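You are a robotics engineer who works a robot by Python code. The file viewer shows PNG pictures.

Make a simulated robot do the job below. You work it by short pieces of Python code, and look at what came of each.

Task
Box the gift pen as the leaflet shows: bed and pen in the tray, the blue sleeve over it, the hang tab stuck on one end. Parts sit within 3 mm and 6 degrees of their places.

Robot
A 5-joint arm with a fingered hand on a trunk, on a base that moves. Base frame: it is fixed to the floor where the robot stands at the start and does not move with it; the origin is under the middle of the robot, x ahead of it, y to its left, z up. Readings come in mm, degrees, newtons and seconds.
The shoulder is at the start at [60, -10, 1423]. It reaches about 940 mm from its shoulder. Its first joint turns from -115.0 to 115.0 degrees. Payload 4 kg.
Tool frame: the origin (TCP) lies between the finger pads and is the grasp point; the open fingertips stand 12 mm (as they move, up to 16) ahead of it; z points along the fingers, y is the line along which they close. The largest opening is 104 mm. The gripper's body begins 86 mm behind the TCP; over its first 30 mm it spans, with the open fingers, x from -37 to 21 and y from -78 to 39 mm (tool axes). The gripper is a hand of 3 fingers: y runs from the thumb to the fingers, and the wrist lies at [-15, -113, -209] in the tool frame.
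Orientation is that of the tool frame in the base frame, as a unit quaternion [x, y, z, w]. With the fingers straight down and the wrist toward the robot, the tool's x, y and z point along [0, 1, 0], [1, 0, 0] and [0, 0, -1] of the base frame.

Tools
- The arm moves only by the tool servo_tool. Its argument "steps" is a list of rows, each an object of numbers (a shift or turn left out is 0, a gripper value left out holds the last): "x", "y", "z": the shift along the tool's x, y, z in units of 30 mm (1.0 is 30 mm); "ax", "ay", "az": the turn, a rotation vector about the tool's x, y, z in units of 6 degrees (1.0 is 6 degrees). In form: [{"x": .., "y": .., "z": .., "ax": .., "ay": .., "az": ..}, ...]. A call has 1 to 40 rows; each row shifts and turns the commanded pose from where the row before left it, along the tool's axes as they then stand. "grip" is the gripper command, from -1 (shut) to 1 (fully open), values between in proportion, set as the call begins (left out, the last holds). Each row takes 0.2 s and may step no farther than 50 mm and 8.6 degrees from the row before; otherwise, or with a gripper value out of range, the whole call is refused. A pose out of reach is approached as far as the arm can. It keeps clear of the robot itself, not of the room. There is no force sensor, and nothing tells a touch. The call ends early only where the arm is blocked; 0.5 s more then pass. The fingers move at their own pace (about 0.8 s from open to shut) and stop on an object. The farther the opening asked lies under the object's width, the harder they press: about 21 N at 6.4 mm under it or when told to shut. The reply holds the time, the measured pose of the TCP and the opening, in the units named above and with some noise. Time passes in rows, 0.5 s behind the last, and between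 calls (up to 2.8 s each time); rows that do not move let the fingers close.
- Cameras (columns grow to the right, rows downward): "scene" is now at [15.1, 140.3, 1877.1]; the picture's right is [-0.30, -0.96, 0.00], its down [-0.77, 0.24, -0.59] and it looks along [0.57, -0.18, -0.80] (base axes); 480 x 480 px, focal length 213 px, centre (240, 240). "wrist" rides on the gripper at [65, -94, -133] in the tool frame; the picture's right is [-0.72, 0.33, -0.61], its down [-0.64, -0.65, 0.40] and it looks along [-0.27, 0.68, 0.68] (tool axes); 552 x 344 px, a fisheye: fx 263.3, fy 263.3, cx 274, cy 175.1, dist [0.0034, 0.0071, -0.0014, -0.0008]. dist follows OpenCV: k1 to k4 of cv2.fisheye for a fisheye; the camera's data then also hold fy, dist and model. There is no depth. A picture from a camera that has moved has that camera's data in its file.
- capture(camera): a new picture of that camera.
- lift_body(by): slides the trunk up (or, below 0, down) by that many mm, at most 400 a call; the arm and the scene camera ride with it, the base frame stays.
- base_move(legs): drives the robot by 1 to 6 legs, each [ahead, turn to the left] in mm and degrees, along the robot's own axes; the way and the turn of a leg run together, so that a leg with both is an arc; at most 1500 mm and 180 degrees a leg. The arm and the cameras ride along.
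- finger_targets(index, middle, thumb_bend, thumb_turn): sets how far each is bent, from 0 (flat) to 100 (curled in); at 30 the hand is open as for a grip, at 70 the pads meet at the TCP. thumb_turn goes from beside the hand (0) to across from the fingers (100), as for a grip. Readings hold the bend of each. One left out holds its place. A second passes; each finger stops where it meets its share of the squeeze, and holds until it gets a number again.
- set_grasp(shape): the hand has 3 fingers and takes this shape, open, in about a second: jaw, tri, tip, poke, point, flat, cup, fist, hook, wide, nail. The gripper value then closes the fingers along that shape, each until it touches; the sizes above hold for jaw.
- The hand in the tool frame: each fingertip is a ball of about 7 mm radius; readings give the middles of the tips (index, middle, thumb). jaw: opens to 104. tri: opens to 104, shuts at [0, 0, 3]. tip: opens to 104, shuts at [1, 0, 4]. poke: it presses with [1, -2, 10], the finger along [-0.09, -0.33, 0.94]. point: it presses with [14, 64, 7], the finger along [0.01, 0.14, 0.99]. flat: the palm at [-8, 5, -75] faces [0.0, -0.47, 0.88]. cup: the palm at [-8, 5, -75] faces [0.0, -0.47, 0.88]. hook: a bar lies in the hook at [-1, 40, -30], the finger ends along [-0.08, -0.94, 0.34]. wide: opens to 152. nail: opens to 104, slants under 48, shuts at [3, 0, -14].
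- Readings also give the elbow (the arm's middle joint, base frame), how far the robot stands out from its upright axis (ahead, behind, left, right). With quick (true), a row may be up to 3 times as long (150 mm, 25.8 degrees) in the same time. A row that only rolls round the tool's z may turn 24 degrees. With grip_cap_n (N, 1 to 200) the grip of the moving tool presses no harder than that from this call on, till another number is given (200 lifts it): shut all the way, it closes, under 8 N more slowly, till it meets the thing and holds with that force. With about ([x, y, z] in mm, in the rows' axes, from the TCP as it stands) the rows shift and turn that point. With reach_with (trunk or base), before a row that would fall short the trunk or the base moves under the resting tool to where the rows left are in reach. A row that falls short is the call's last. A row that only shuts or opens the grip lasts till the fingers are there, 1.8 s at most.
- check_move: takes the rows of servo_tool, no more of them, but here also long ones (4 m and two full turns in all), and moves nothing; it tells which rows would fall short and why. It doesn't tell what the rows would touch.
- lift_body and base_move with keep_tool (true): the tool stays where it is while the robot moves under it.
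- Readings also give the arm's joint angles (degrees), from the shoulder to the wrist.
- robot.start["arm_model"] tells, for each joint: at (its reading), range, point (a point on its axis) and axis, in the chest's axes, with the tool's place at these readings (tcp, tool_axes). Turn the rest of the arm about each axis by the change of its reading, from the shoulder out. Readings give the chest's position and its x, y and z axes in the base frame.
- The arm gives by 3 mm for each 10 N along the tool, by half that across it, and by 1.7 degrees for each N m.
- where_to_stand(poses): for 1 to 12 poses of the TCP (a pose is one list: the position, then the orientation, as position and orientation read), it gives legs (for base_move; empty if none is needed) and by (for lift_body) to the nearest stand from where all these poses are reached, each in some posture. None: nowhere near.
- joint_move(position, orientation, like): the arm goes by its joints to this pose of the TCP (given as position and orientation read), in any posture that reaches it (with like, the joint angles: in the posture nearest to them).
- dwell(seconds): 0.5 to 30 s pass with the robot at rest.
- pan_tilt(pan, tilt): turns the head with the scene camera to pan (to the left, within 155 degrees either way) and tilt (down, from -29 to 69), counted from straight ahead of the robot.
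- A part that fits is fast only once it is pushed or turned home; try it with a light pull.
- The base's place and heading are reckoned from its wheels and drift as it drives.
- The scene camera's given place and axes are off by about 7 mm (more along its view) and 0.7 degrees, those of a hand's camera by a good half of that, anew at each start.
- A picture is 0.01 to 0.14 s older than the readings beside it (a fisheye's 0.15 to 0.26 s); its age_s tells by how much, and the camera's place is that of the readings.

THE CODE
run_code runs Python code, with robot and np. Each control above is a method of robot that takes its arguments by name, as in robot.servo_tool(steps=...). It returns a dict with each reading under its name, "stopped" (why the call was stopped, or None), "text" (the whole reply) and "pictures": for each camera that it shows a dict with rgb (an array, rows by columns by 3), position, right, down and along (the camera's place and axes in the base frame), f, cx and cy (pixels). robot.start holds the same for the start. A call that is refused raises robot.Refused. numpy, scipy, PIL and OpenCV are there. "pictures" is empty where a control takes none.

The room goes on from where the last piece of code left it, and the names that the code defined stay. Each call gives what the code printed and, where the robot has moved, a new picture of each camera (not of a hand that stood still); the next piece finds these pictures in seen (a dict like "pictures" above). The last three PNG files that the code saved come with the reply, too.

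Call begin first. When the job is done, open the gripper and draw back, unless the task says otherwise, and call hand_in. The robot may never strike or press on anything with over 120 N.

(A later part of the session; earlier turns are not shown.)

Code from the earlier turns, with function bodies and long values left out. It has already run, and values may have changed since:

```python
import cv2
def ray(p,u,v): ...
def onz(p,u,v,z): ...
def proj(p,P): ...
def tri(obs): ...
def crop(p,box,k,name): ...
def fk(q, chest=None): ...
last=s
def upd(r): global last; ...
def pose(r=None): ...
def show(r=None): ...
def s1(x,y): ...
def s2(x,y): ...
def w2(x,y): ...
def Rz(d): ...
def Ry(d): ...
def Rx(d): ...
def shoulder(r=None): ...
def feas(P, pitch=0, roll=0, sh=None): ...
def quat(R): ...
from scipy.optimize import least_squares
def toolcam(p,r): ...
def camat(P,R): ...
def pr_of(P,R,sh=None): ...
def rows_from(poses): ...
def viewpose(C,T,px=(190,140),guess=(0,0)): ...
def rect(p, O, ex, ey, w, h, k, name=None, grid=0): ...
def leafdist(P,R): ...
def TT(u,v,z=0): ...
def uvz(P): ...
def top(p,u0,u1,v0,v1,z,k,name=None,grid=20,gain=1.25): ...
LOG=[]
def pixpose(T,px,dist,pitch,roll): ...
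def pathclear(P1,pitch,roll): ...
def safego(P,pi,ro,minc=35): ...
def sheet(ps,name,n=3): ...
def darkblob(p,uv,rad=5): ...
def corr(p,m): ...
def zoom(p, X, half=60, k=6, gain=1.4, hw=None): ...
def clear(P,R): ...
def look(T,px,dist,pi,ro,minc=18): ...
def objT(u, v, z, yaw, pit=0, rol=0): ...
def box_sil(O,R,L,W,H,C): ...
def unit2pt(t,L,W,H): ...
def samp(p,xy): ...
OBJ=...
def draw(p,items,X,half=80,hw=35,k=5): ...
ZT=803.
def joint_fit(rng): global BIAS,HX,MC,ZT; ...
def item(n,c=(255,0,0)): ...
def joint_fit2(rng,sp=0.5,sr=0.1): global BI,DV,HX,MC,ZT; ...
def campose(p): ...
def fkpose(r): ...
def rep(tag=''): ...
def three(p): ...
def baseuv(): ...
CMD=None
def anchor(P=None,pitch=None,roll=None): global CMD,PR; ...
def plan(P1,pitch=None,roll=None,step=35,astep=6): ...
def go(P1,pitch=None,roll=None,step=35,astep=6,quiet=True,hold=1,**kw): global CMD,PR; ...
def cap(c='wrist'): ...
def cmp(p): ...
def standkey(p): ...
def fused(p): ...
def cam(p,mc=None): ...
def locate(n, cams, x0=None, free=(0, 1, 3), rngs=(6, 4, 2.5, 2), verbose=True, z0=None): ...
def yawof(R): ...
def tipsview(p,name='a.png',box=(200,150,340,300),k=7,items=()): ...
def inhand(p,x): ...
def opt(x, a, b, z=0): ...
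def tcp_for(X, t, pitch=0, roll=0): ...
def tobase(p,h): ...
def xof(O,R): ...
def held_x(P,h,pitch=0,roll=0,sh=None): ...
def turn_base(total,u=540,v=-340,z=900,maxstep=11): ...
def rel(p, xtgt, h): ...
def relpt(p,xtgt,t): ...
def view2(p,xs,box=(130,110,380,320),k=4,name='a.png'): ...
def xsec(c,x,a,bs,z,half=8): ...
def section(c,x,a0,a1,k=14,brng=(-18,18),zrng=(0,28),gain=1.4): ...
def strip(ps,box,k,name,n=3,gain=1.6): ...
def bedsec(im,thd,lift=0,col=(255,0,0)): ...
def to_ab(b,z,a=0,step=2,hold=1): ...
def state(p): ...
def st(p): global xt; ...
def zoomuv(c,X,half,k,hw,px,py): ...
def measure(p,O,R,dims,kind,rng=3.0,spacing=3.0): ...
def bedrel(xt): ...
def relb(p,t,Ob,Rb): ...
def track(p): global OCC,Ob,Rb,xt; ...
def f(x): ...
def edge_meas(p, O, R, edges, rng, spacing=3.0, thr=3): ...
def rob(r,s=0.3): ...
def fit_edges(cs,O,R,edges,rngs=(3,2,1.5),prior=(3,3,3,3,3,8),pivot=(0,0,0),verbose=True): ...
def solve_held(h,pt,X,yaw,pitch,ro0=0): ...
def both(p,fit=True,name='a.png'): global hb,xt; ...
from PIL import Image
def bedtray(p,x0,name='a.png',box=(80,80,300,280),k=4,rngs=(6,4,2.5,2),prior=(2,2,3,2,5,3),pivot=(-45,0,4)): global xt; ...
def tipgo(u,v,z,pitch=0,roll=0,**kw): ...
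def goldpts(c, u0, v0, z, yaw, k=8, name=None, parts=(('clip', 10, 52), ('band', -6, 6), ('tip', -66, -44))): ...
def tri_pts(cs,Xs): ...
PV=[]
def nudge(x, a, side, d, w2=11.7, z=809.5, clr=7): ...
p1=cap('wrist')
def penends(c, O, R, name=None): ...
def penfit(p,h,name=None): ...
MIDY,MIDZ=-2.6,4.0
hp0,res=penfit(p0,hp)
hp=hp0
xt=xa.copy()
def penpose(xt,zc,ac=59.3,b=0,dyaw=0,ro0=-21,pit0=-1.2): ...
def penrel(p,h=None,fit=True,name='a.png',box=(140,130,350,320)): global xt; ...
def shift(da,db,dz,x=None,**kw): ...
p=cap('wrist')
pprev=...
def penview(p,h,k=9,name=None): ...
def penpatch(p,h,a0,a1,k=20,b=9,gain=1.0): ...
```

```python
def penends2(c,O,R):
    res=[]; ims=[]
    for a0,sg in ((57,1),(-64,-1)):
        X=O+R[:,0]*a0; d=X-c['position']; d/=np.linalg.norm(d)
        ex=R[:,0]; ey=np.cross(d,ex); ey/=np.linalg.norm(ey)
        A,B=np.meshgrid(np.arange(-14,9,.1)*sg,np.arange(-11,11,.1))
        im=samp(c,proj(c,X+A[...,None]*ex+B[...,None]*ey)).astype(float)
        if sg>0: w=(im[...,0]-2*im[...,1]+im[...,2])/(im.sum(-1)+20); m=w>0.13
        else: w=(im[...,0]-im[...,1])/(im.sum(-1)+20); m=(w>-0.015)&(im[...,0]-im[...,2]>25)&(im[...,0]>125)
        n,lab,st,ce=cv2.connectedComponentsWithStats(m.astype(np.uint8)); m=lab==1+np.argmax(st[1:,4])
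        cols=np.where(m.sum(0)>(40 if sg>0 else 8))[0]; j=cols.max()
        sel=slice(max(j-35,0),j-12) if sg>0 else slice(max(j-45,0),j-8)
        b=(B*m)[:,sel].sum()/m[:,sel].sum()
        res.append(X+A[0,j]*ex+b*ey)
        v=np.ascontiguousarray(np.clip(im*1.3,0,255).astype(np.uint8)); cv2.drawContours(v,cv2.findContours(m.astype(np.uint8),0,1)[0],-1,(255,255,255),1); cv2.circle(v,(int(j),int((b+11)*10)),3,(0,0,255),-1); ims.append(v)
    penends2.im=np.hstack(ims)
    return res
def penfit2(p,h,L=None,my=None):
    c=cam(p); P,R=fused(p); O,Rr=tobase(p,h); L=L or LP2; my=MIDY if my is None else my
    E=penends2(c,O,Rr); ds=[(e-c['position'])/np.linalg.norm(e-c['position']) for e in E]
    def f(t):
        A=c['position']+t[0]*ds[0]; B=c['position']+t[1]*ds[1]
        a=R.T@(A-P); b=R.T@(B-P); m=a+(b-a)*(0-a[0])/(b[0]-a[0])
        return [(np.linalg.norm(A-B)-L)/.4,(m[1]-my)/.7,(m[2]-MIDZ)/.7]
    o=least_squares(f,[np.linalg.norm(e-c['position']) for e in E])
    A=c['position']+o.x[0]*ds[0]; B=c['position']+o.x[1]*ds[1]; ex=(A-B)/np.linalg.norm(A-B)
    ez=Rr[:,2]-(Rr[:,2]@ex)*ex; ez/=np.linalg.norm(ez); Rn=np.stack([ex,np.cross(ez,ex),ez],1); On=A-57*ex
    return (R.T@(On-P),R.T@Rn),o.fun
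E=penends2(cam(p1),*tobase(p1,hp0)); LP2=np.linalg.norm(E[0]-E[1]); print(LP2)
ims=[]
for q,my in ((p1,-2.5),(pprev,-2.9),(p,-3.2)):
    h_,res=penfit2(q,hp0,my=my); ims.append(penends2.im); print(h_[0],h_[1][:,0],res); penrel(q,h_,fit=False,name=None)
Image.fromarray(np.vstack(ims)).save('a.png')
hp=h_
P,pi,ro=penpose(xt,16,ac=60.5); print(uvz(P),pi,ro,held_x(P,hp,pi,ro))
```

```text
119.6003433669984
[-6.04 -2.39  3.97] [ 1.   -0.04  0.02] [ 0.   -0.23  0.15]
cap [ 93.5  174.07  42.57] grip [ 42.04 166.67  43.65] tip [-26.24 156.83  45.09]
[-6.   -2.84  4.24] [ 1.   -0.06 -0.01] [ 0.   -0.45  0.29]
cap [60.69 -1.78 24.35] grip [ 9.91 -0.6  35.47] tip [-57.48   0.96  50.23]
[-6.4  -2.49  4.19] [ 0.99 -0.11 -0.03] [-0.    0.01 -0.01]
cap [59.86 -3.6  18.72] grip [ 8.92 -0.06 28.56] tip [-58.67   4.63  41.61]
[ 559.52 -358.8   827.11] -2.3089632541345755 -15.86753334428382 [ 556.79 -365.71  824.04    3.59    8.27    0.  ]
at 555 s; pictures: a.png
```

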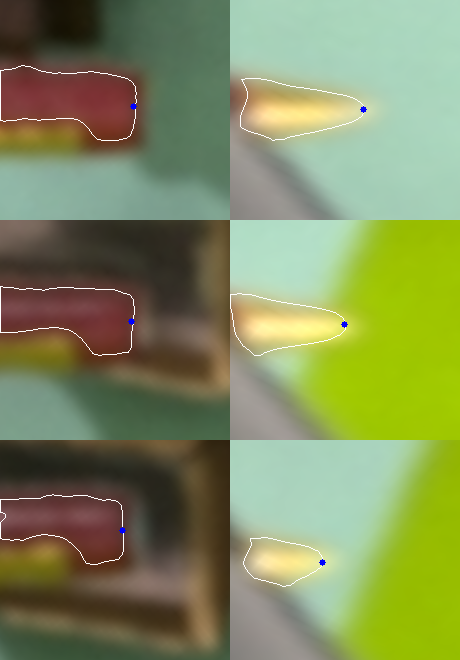

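```python
def pen_err(p):
    global hp
    h_,res=penfit2(p,hp,my=-2.9)
    ok=np.abs(res).max()<2 and np.linalg.norm(h_[1][:,0]-hp[1][:,0])<0.12
    if ok: hp=h_
    A,G,T=penrel(p,name=None)
    P,R=fused(p); Ot,Rt=objT(*xt)
    zb=min((P+R@np.array(t))[2]-ZT for t in ([5.9,6,4.3],[-11.3,8,4.6],[0,-13.4,3.2]))
    dyaw=np.degrees(np.arctan2(-(A[1]-T[1]),A[0]-T[0]))
    print('ok',ok,res,'dyaw %.2f zb %.1f'%(dyaw,zb),last['t'])
    return ok,A,G,T,dyaw,zb
def pen_fix(A,G,T,dyaw,zb,zt=23.6):
    t=hp[0]+hp[1]@np.array([5.,0,0]); X=CMD[0]+CMD[1]@t
    ro=PR[1]+dyaw/0.86
    tilt=np.radians(np.degrees(np.arcsin((T[2]-A[2])/121))-0.64*(ro-PR[1]))
    ag=59.8-52*np.cos(tilt)
    X=X+opt(xt,ag-G[0],-G[1],zt-zb)-opt(xt,0,0,0)
    go(tcp_for(X,t,PR[0],ro),roll=ro,step=3,astep=3,hold=2)
PP=[p]; e=pen_err(p); pen_fix(*e[1:],zt=24.2)
released=False
for it in range(4):
    q=cap('wrist'); PP.append(q); e=pen_err(q); ok,A,G,T,dyaw,zb=e
    if not ok: break
    if abs(A[1])<0.75 and abs(G[1])<0.55 and abs(T[1])<1.3 and 59.0<A[0]<60.8 and zb<24.8:
        upd(robot.servo_tool(steps=[{}]*3,grip=-0.45,grip_cap_n=30)); released=True; break
    pen_fix(*e[1:])
print('released',released)
q=cap('wrist'); PP.append(q)
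box=(170,150,350,310)
Image.fromarray(np.clip(np.hstack([np.array(Image.fromarray(q['rgb']).crop(box).resize((900,800),Image.BICUBIC)) for q in PP[-2:]])*1.5,0,255).astype(np.uint8)).save('a.png')
```

```text
tray [ 557.04 -369.84  799.84    3.6     0.      0.  ] n 70 mad 0.13
cap [59.81 -3.54 18.49] grip [ 8.89  0.02 28.43] tip [-58.67   4.74  41.63]
ok True [-0.   -0.31  0.2 ] dyaw 4.00 zb 26.7 554.5
tray [ 557.52 -369.93  799.84    3.75    0.      0.  ] n 68 mad 0.12
cap [59.44 -0.75 19.48] grip [ 8.05 -1.22 27.38] tip [-60.15  -1.85  37.86]
ok True [ 0.   -0.26  0.16] dyaw -0.53 zb 26.2 555.6
tray [ 558.47 -369.08  799.84    3.21    0.      0.  ] n 65 mad 0.12
cap [59.36 -0.91 15.4 ] grip [ 8.01 -1.44 23.58] tip [-60.13  -2.15  34.44]
ok True [ 0.   -0.27  0.17] dyaw -0.60 zb 22.3 556.3
tray [ 559.36 -369.1   799.84    2.59    0.      0.  ] n 66 mad 0.10
cap [59.91 -1.04 16.38] grip [ 8.62 -0.74 24.92] tip [-59.44  -0.34  36.25]
ok True [-0.   -0.16  0.1 ] dyaw 0.34 zb 23.6 557.0
tray [ 560.08 -368.74  799.84    2.18    0.      0.  ] n 65 mad 0.11
cap [60.28 -1.74 16.42] grip [ 8.99 -0.94 24.96] tip [-59.06   0.11  36.29]
ok True [ 0.   -0.38  0.25] dyaw 0.89 zb 23.8 557.7
released False
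at 558 s; pictures: scene, wrist, a.png
```

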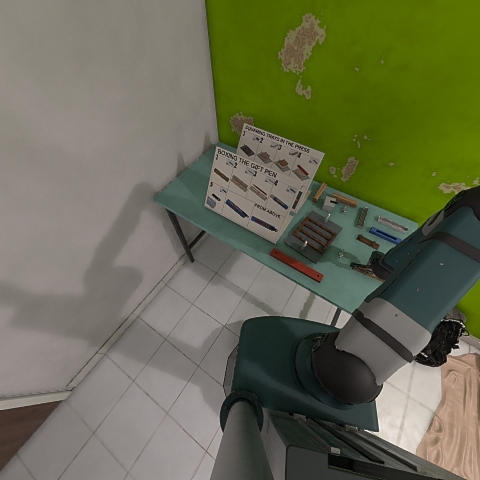

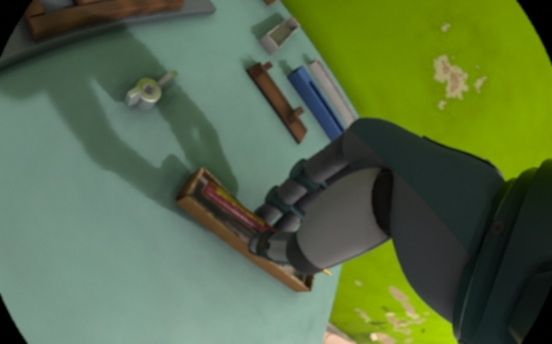

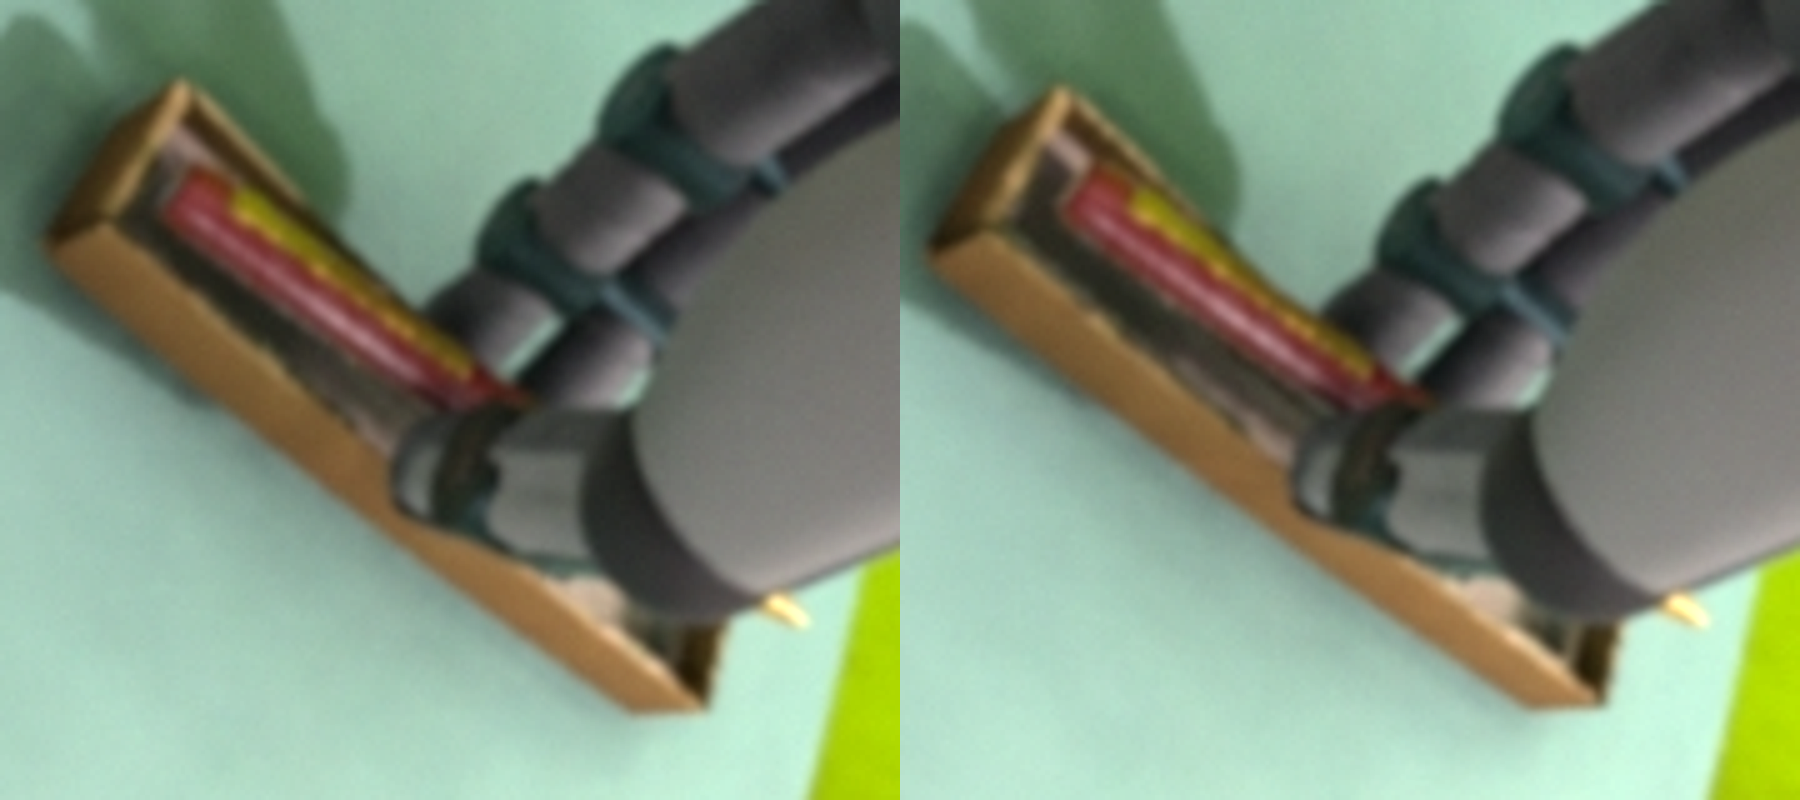

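```python
e=pen_err(q)
released=False
for it in range(5):
    q=cap('wrist'); PP.append(q); e=pen_err(q); ok,A,G,T,dyaw,zb=e
    if not ok: break
    if abs(A[1])<0.7 and abs(G[1])<0.5 and abs(T[1])<1.2 and 59.0<A[0]<60.8 and zb<26.2:
        upd(robot.servo_tool(steps=[{}]*3,grip=-0.45,grip_cap_n=30)); released=True; break
    if zb<24.6:
        shift(0,0,25.3-zb,step=3,hold=3)
    else:
        pen_fix(A,G*[1,.85,1],T,dyaw*.85,zb,zt=25.3 if abs(zb-25.3)>0.6 else zb); upd(robot.servo_tool(steps=[{}]))
print('released',released)
q=cap('wrist'); PP.append(q)
Image.fromarray(np.clip(np.hstack([np.array(Image.fromarray(q['rgb']).crop(box).resize((900,800),Image.BICUBIC)) for q in PP[-2:]])*1.5,0,255).astype(np.uint8)).save('a.png')
```

```text
tray [ 560.68 -368.83  799.84    2.12    0.      0.  ] n 65 mad 0.09
cap [59.04  0.18 17.46] grip [ 7.66 -0.07 25.49] tip [-60.51  -0.41  36.14]
ok True [-0.   -0.32  0.21] dyaw -0.29 zb 24.4 558.4
tray [ 560.66 -368.76  799.84    2.07    0.      0.  ] n 65 mad 0.09
cap [59.05  0.21 17.4 ] grip [ 7.68 -0.05 25.48] tip [-60.48  -0.38  36.21]
ok True [ 0.   -0.31  0.2 ] dyaw -0.28 zb 24.4 558.4
released True
at 560 s; pictures: scene, wrist, a.png
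```

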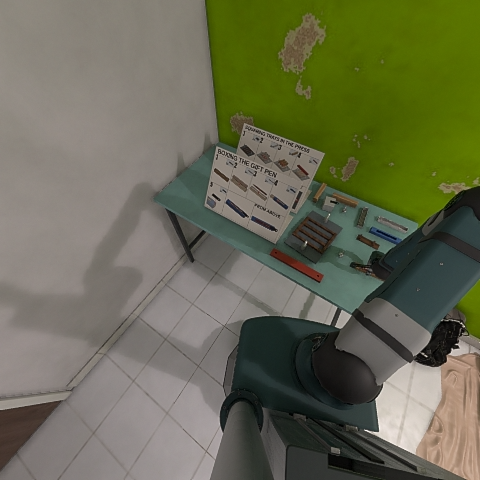

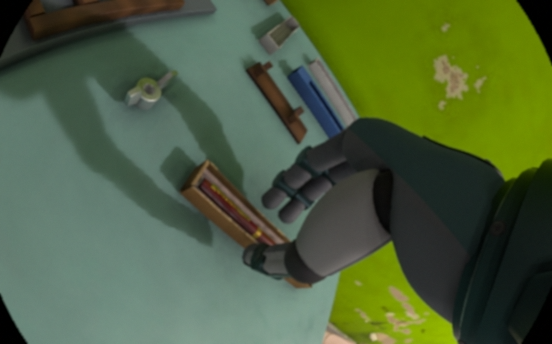

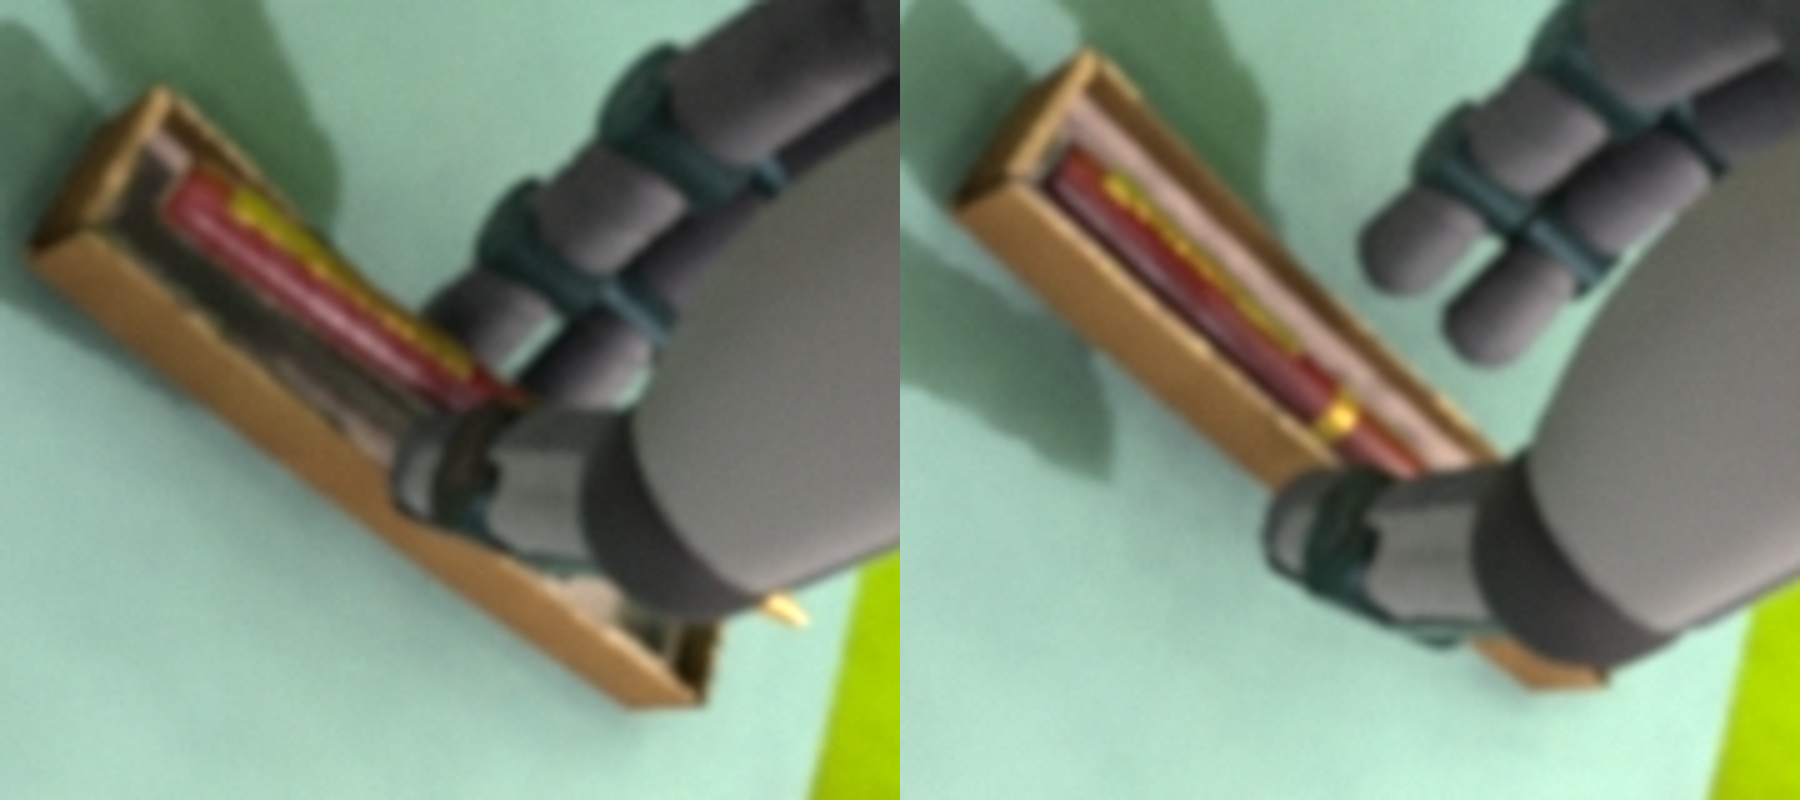

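```python
go(CMD[0]+[0,0,45],step=12)
go(TT(610,-410,872),pitch=15,roll=0,step=25,hold=4)
pa=cap('wrist'); c=cam(pa); print(uvz(c['position']))
xt=locate('tray',[c],x0=[566,-368,ZT,0.5,0,0])
go(TT(585,-425,858),pitch=15,roll=0,step=25,hold=4)
pb=cap('wrist'); c2=cam(pb); print(uvz(c2['position']))
xt2=locate('tray',[c2],x0=xt)
def objview(c,x,z,a=(75,-75),b=22,k=8,gain=1.35):
    O,R=objT(*x); A,B=np.meshgrid(np.arange(a[0],a[1],-1/k),np.arange(b,-b,-1/k))
    im=np.ascontiguousarray(np.clip(samp(c,proj(c,O+np.stack([A,-B,0*A+z],-1)@R.T))*gain,0,255).astype(np.uint8))
    for aa in range(int(np.ceil(a[1]/10))*10,int(a[0])+1,10):
        for bb in (-15,0,15): cv2.circle(im,(int((a[0]-aa)*k),int((b-bb)*k)),1,(0,0,255),-1)
        cv2.putText(im,str(aa),(int((a[0]-aa)*k)-8,12),0,0.4,(255,255,0),1)
    print('cam in obj',(R.T@(c['position']-O))*[1,-1,1])
    return im
Image.fromarray(np.vstack([objview(c,xt,10),objview(c2,xt2,10)])).save('a.png')
```

```text
[ 579.72 -324.98 1023.72]
tray [ 566.05 -368.88  799.84    0.12    0.      0.  ] n 115 mad 0.42
[ 558.46 -339.23 1010.89]
tray [ 566.13 -368.47  799.84    0.2     0.      0.  ] n 120 mad 0.31
cam in obj [ 43.87  13.75 223.88]
cam in obj [ 29.27  -7.56 211.05]
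at 564 s; pictures: scene, wrist, a.png
```

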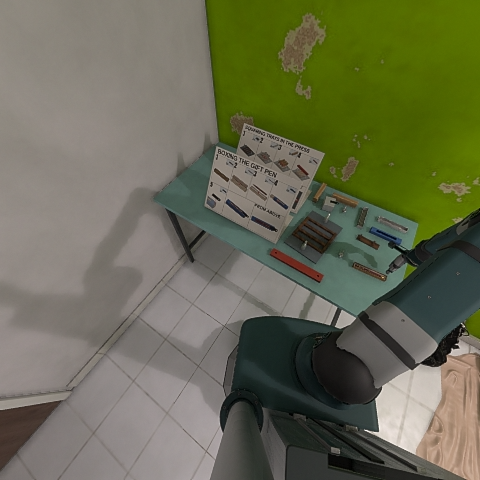

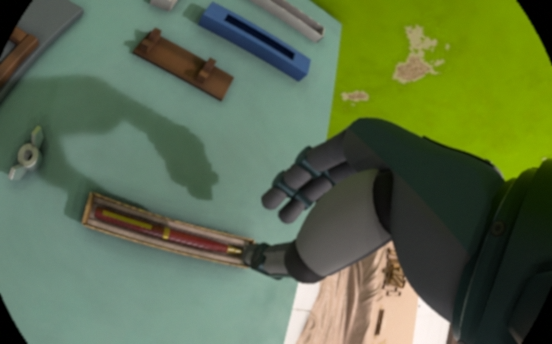

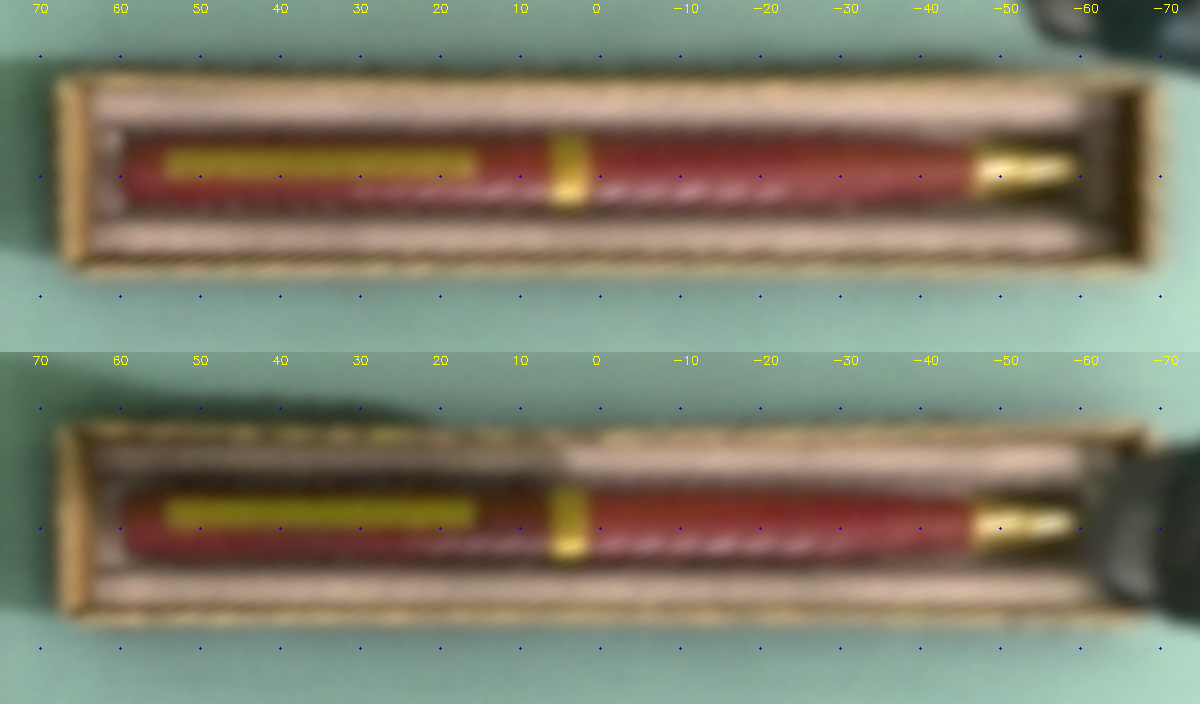

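```python
def profile(c,O,R,a0,a1,z):
    bs=np.arange(-9,9,.05); A,B=np.meshgrid(np.linspace(a0,a1,25),bs)
    return bs,samp(c,proj(c,O+np.stack([A,-B,0*A+z],-1)@R.T)).astype(float).mean(1)
def plotprof(items,name):
    Wd,Hh=900,220; im=np.full((Hh*len(items),Wd,3),255,np.uint8)
    for i,curves in enumerate(items):
        for b in range(-9,10): cv2.line(im,(int((b+9)*50),i*Hh),(int((b+9)*50),(i+1)*Hh-4),(225,225,225) if b else (120,120,120),1); cv2.putText(im,str(b),(int((b+9)*50)+2,i*Hh+12),0,.4,(0,0,0),1)
        for bs,y,col in curves:
            cv2.polylines(im,[np.stack([(bs+9)*50,(i+1)*Hh-8-y*(Hh-25)],1).astype(np.int32)],False,col,1,cv2.LINE_AA)
    Image.fromarray(im).save(name)
def hc(bs,y,fr=.5):
    lo=np.percentile(y,10); th=lo+fr*(y.max()-lo); i=np.where(y>th)[0]; return (bs[i[0]]+bs[i[-1]])/2,bs[i[-1]]-bs[i[0]]
def clipmeas(c,O,R,ab,zax):
    gold=lambda q:np.clip((np.minimum(q[:,0],q[:,1]*1.15)-q[:,2])/(q.sum(1)+10),0,9)
    red=lambda q:np.clip((q[:,0]-q[:,1])/(q.sum(1)+10),0,9)
    bs,qc=profile(c,O,R,ab+15,ab+46,zax+5.3); _,qb=profile(c,O,R,ab-1.2,ab+1.2,zax); _,q1=profile(c,O,R,ab+4.5,ab+9,zax); _,q2=profile(c,O,R,ab+52,ab+54.5,zax); _,q3=profile(c,O,R,ab-30,ab-8,zax); _,q4=profile(c,O,R,ab-58,ab-53,zax)
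    print('clip',np.round(hc(bs,gold(qc)),2),'band',np.round(hc(bs,gold(qb),.45),2),'red near',np.round(hc(bs,red(q1)),2),'red cap',np.round(hc(bs,red(q2)),2),'barrel',np.round(hc(bs,red(q3)),2),'cone',np.round(hc(bs,gold(q4)),2))
    return [(bs,gold(qc)*2.5,(200,160,0)),(bs,gold(qb)*2.5,(0,150,0)),(bs,red(q1)*2.5,(255,0,0)),(bs,red(q2)*2.5,(150,0,150)),(bs,red(q3)*2.5,(0,0,0))]
it=[clipmeas(cam(PV[1]),*objT(722.6,-322,0,-8.4,0,0),0,816),clipmeas(c,*objT(*xt),3.7,8.3),clipmeas(c2,*objT(*xt2),3.7,8.3)]
plotprof(it,'a.png')
```

```text
clip [0.5 4.8] band [0.45 8.5 ] red near [-0.65  8.6 ] red cap [-0.1  6.7] barrel [1.18 5.75] cone [-1.   5.4]
clip [2.2 4. ] band [0.5 9.6] red near [1.85 5.6 ] red cap [0.3 7.8] barrel [1.93 5.35] cone [0.5 8.3]
clip [2.25 4.5 ] band [0.45 9.8 ] red near [1.95 6.  ] red cap [0.43 7.65] barrel [1.9 5.3] cone [0.53 7.75]
at 564 s; pictures: a.png
```

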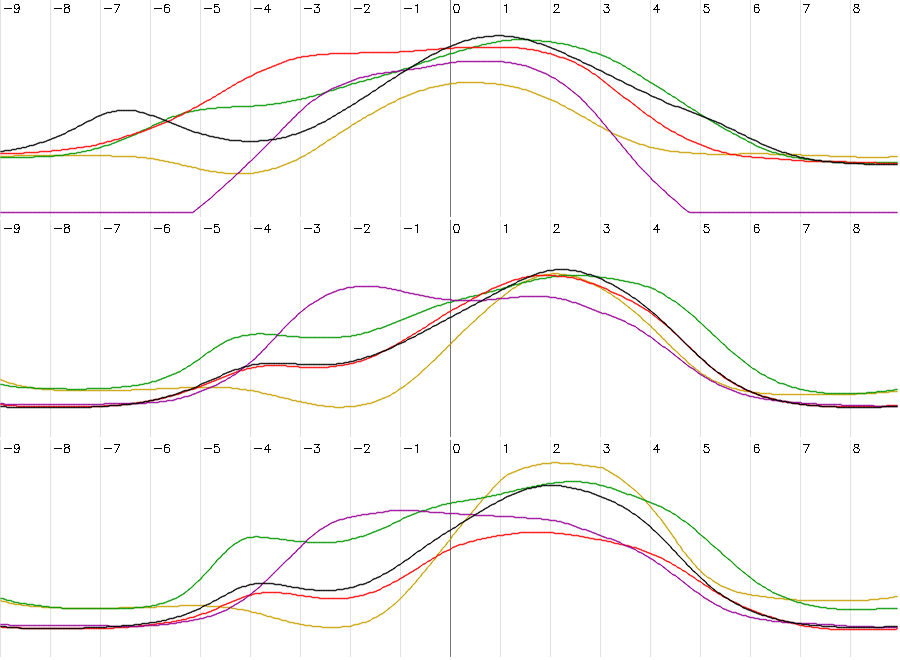

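```python
go(TT(600,-380,900),pitch=0,roll=0,step=25)
turn_base(-36,u=600,v=-370,z=900,maxstep=12)
SV=[]
for (u,v,z,pi,ro) in [(800,-455,885,20,0),(770,-460,870,0,0),(620,-330,900,12,0),(560,-300,885,10,0)]:
    if safego(TT(u,v,z),pi,ro,minc=3):
        p=cap('wrist'); SV.append(p); print(uvz(cam(p)['position']))
top(cam(SV[0]),690,900,-500,-260,ZT+18,4.5,'a.png')
top(cam(SV[2]),420,760,-460,-120,ZT+10,3,'b.png')
top(cam(SV[3]),420,640,-360,-120,ZT+10,4,'c.png');
```

```text
base [  27.09 -250.28  -15.2 ] shoulder [  83.62 -270.72 1202.9 ]
skip would fall short: row 7 (row 7: the arm is stretched; short by 9.0 mm and 1.0 degrees; no clear posture reaches the last pose from here; it does with the base 100.0 mm ahead and 0.0 to the left; it does with the tool turned by [7.0, -29.0, 0.0] degrees about the base axes; with reach_with the robot looks for a place from which the rows are in reach)
fingertips at the last pose, as now bent (base frame): [[937.0, 16.0, 874.0], [941.0, -1.0, 874.0], [899.0, 0.0, 890.0]]
[ 698.55 -366.51 1002.53]
[ 563.99 -253.68 1047.32]
[ 496.16 -225.3  1032.11]
Traceback (most recent call last):
  File "code132", line 9, in <module>
    top(cam(SV[3]),420,640,-360,-120,ZT+10,4,'c.png');
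            ~~^^^
IndexError: list index out of range
at 583 s; pictures: scene, wrist, a.png, b.png
```

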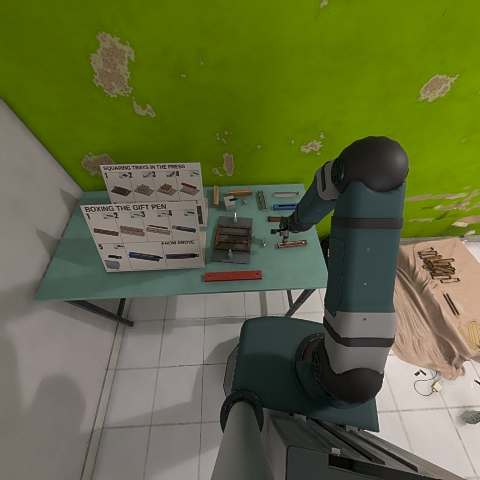

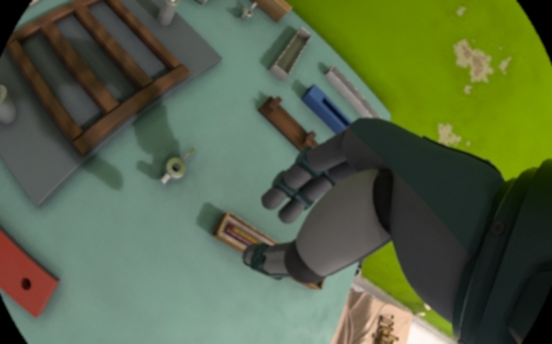

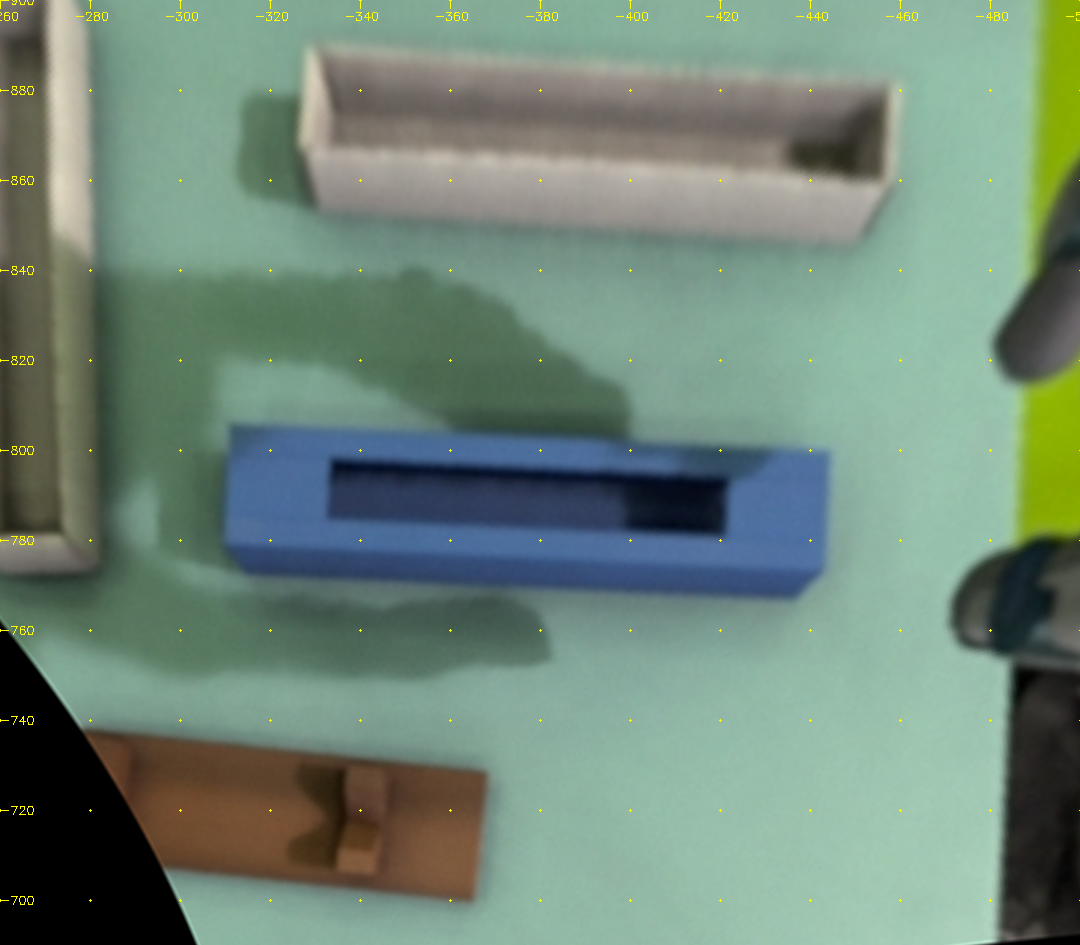

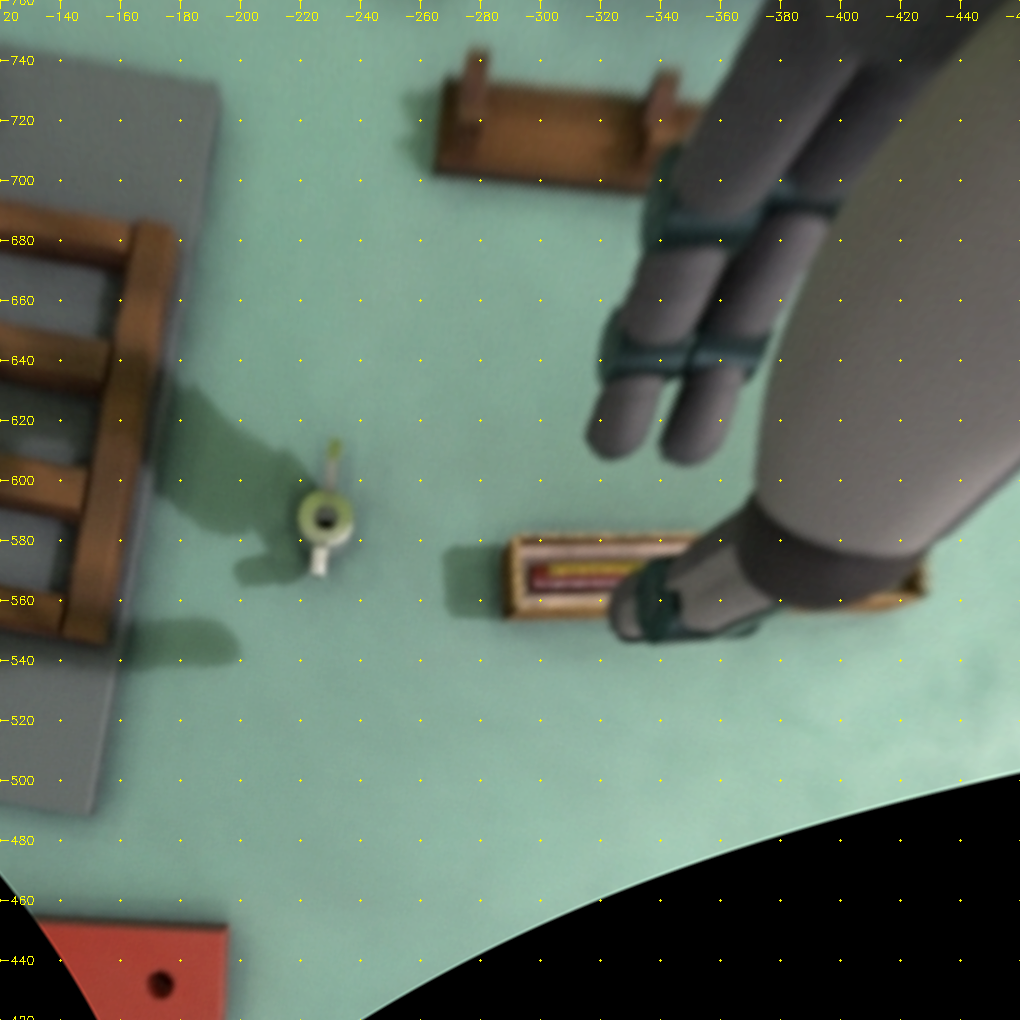

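```python
xs=locate('slv',[cam(SV[0])],x0=[789.5,-377.3,ZT,-2.6,0,0])
G=uvz(opt(xs,-22,0,0)); print(G)
go(TT(700,-380,885),pitch=0,step=30)
go(TT(G[0],G[1],860),step=25,grip=-0.1,grip_cap_n=20,hold=3)
print(last['finger_gap'],yawof(pose()[1]))
go(TT(G[0],G[1],835),step=12,hold=3)
p=cap('wrist'); c=cam(p)
xs=locate('slv',[c],x0=xs,rngs=(3,2,1.5))
G=uvz(opt(xs,-22,0,0)); print(G,uvz(fused(p)[0]))
go(TT(G[0],G[1],815),step=7,hold=3)
p0=cap('wrist')
upd(robot.servo_tool(steps=[{}]*6,grip=-1,grip_cap_n=5))
upd(robot.servo_tool(steps=[{}]*2))
p1=cap('wrist'); print(last['fingertips'],last['finger_gap'],uvz(fused(p1)[0]))
Image.fromarray(np.vstack([top(cam(q),750,830,-460,-290,ZT+18,6) for q in (p0,p1)])).save('a.png')
```

```text
slv [ 789.57 -377.27  799.84   -2.6     0.      0.  ] n 124 mad 0.16
[ 788.57 -399.24  799.84]
45.3 -11.355167502688083
slv [ 789.82 -376.36  799.84   -2.47    0.      0.  ] n 104 mad 0.08
[ 788.87 -398.34  799.84] [ 788.72 -398.6   834.5 ]
[[6.0, 16.6, 4.0], [-10.8, 16.9, 5.2], [-0.3, -20.9, 2.7]] 19.8 [ 789.79 -398.74  814.11]
at 591 s; pictures: scene, wrist, a.png
```

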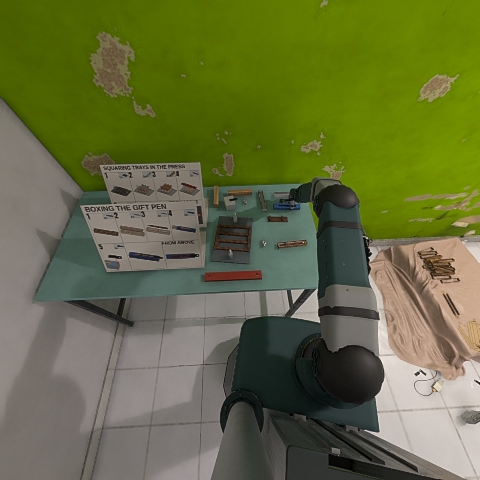

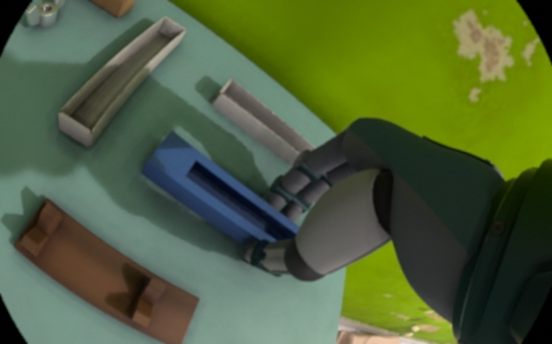

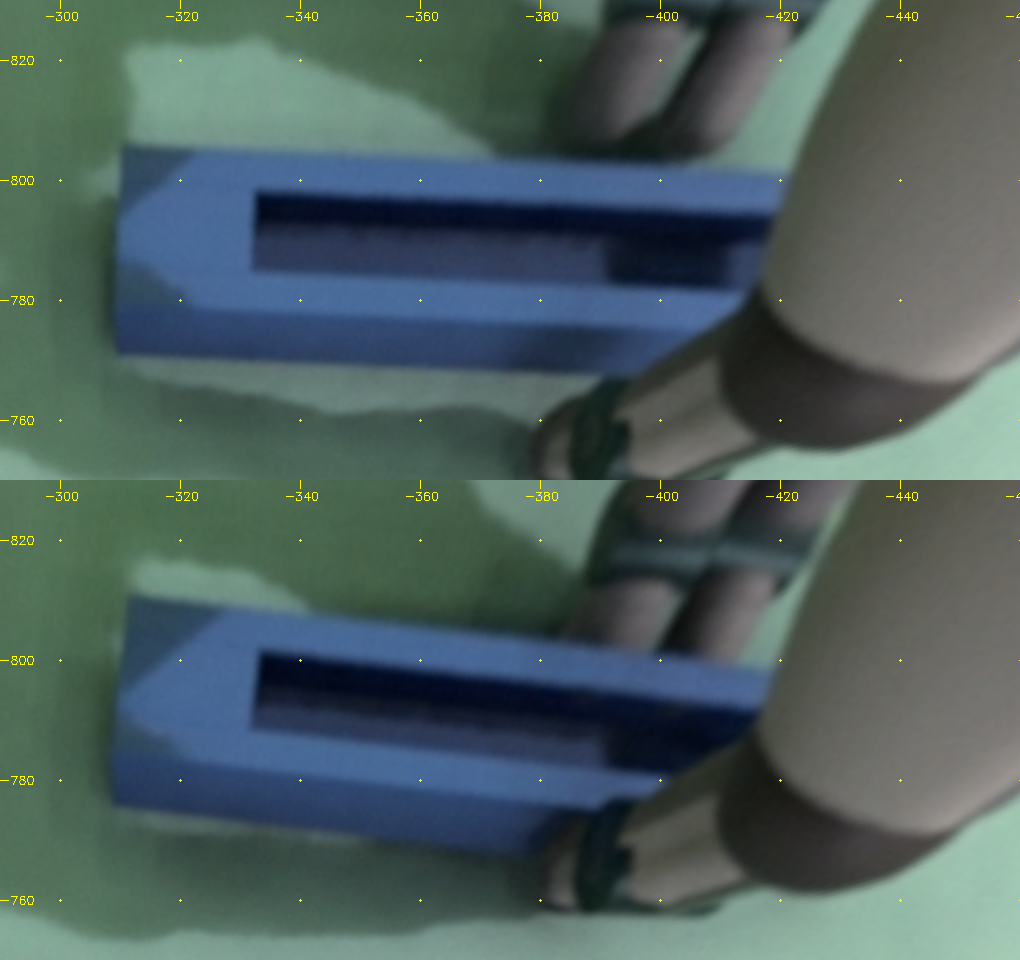

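```python
xs1=locate('slv',[cam(p1)],x0=[790,-376,ZT,-6.7,0,0],rngs=(3,2,1.5))
hs=inhand(p1,xs1); print(hs)
go(CMD[0]+[0,0,8],step=4,hold=1)
go(CMD[0]+[0,0,45],step=15,hold=3)
p=cap('wrist'); c=cam(p); x0=xof(*tobase(p,hs)); print(x0)
view2(p,[(*tobase(p,hs),OBJ['slv']['d'],(255,0,0))],box=(120,110,350,310),k=4)
for ro in (0,6,10,14):
    P,ro_,x=None,None,None
    t=hs[0]; P=tcp_for(TT(509,-231,830),t,0,ro); print(ro,uvz(P),held_x(P,hs,0,ro))
```

```text
slv [ 790.06 -376.79  799.84   -6.72    0.      0.  ] n 88 mad 0.18
(array([21.6 , -4.08, 14.22]), array([[ 1.  , -0.08, -0.  ],
       [-0.08, -1.  ,  0.  ],
       [-0.  , -0.  , -1.  ]]))
[ 790.44 -375.49  853.81   -6.7    -0.12    0.02]
0 [ 513.22 -252.57  844.22] [ 509.   -231.    830.      5.05   -0.13    0.01]
6 [ 511.12 -253.73  842.82] [ 509.   -231.    830.     -0.37   -3.73   -0.13]
10 [ 509.68 -254.33  841.86] [ 509.   -231.    830.     -3.96   -6.14   -0.06]
14 [ 508.21 -254.81  840.87] [ 509.   -231.    830.     -7.55   -8.54    0.15]
at 593 s; pictures: scene, wrist, a.png
```

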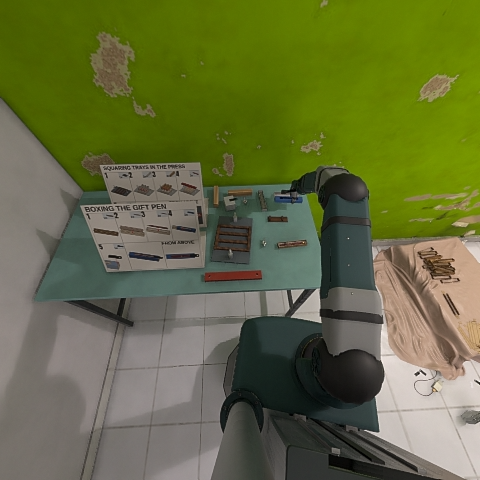

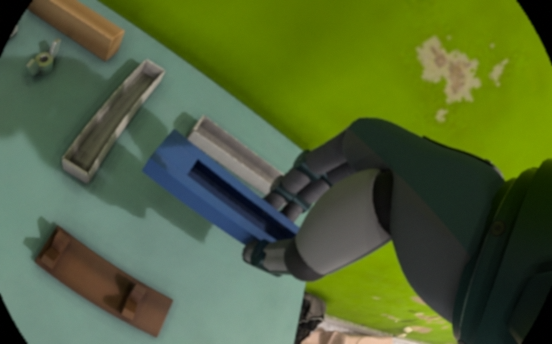

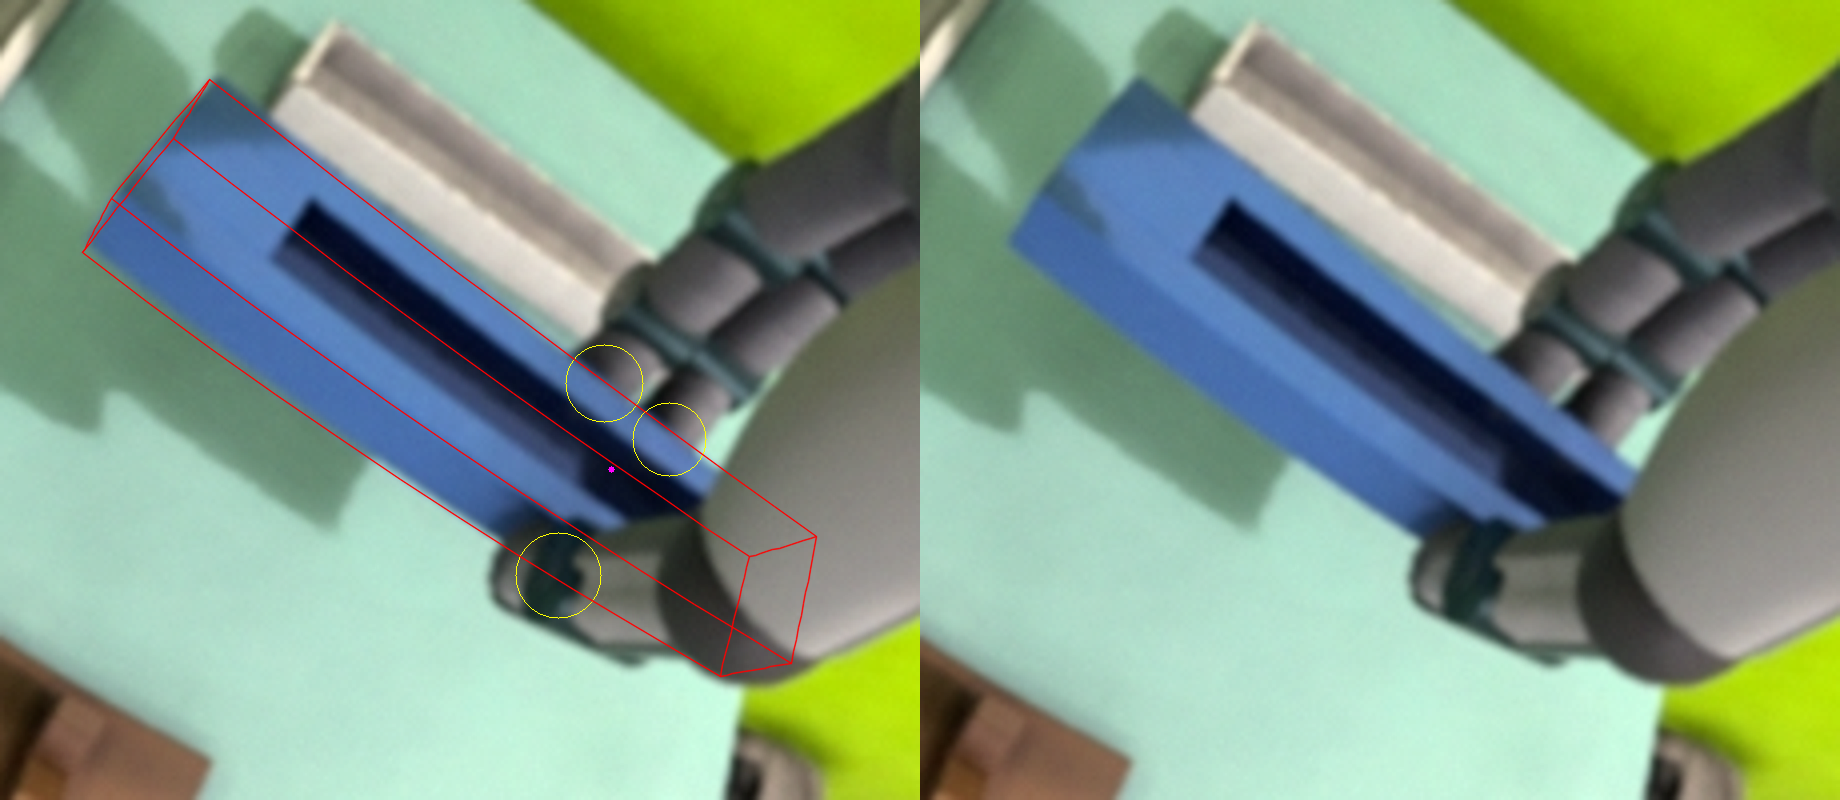

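```python
go(TT(700,-380,875),step=30)
go(TT(507,-252,860),roll=5,step=30,hold=2)
go(TT(507,-252,828),step=12,hold=3)
p=cap('wrist'); c=cam(p)
top(c,440,620,-330,-130,ZT+10,4.5,'a.png'); print(xof(*tobase(p,hs)))
```

```text
[ 504.17 -229.55  813.67    0.73   -3.05   -0.06]
at 599 s; pictures: scene, wrist, a.png
```

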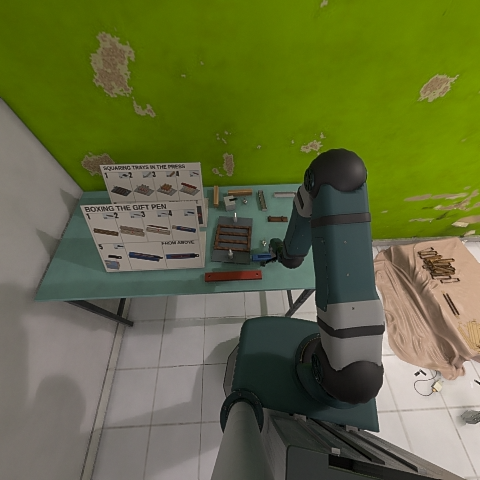

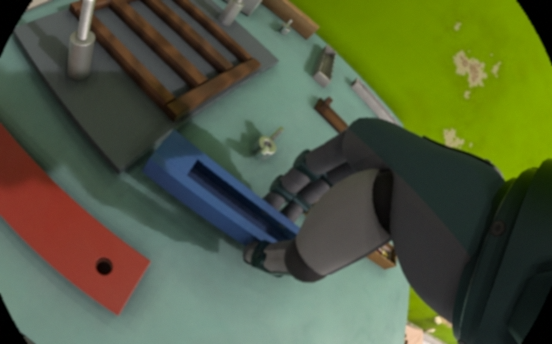

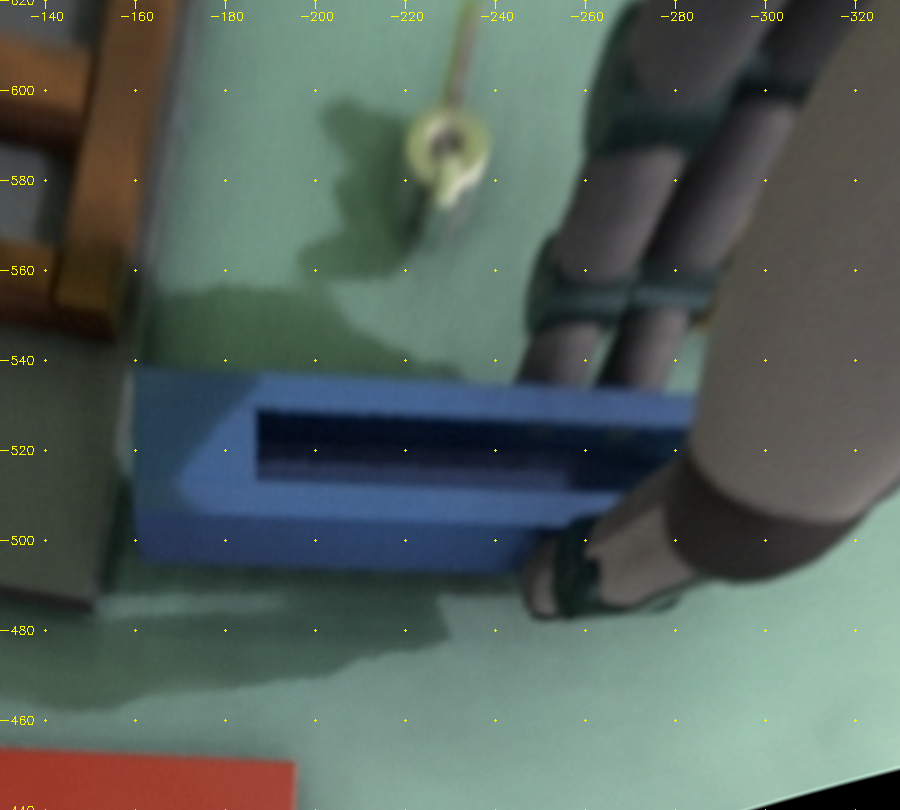

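```python
go(TT(507,-252,817),step=4,hold=1)
go(TT(507,-252,815.3),roll=16,step=3,astep=2,hold=3)
p=cap('wrist'); c=cam(p)
xs=locate('slv',[c],x0=[508,-230,ZT,-9,0,0],rngs=(5,3,2,1.5))
print(locate('slv',[c],x0=xs,free=(0,1,3,4),rngs=(2,1.5)))
top(c,440,620,-330,-130,ZT+10,4.5,'a.png');
view2(p,[(*objT(*xs),OBJ['slv']['d'],(255,0,0))],box=(110,100,350,310),k=4,name='b.png')
```

```text
slv [ 510.44 -228.57  799.84  -10.76    0.      0.  ] n 88 mad 0.49
slv [ 510.51 -228.47  799.84   -8.57   -3.69    0.  ] n 85 mad 0.22
[ 510.51 -228.47  799.84   -8.57   -3.69    0.  ]
at 601 s; pictures: scene, wrist, a.png, b.png
```

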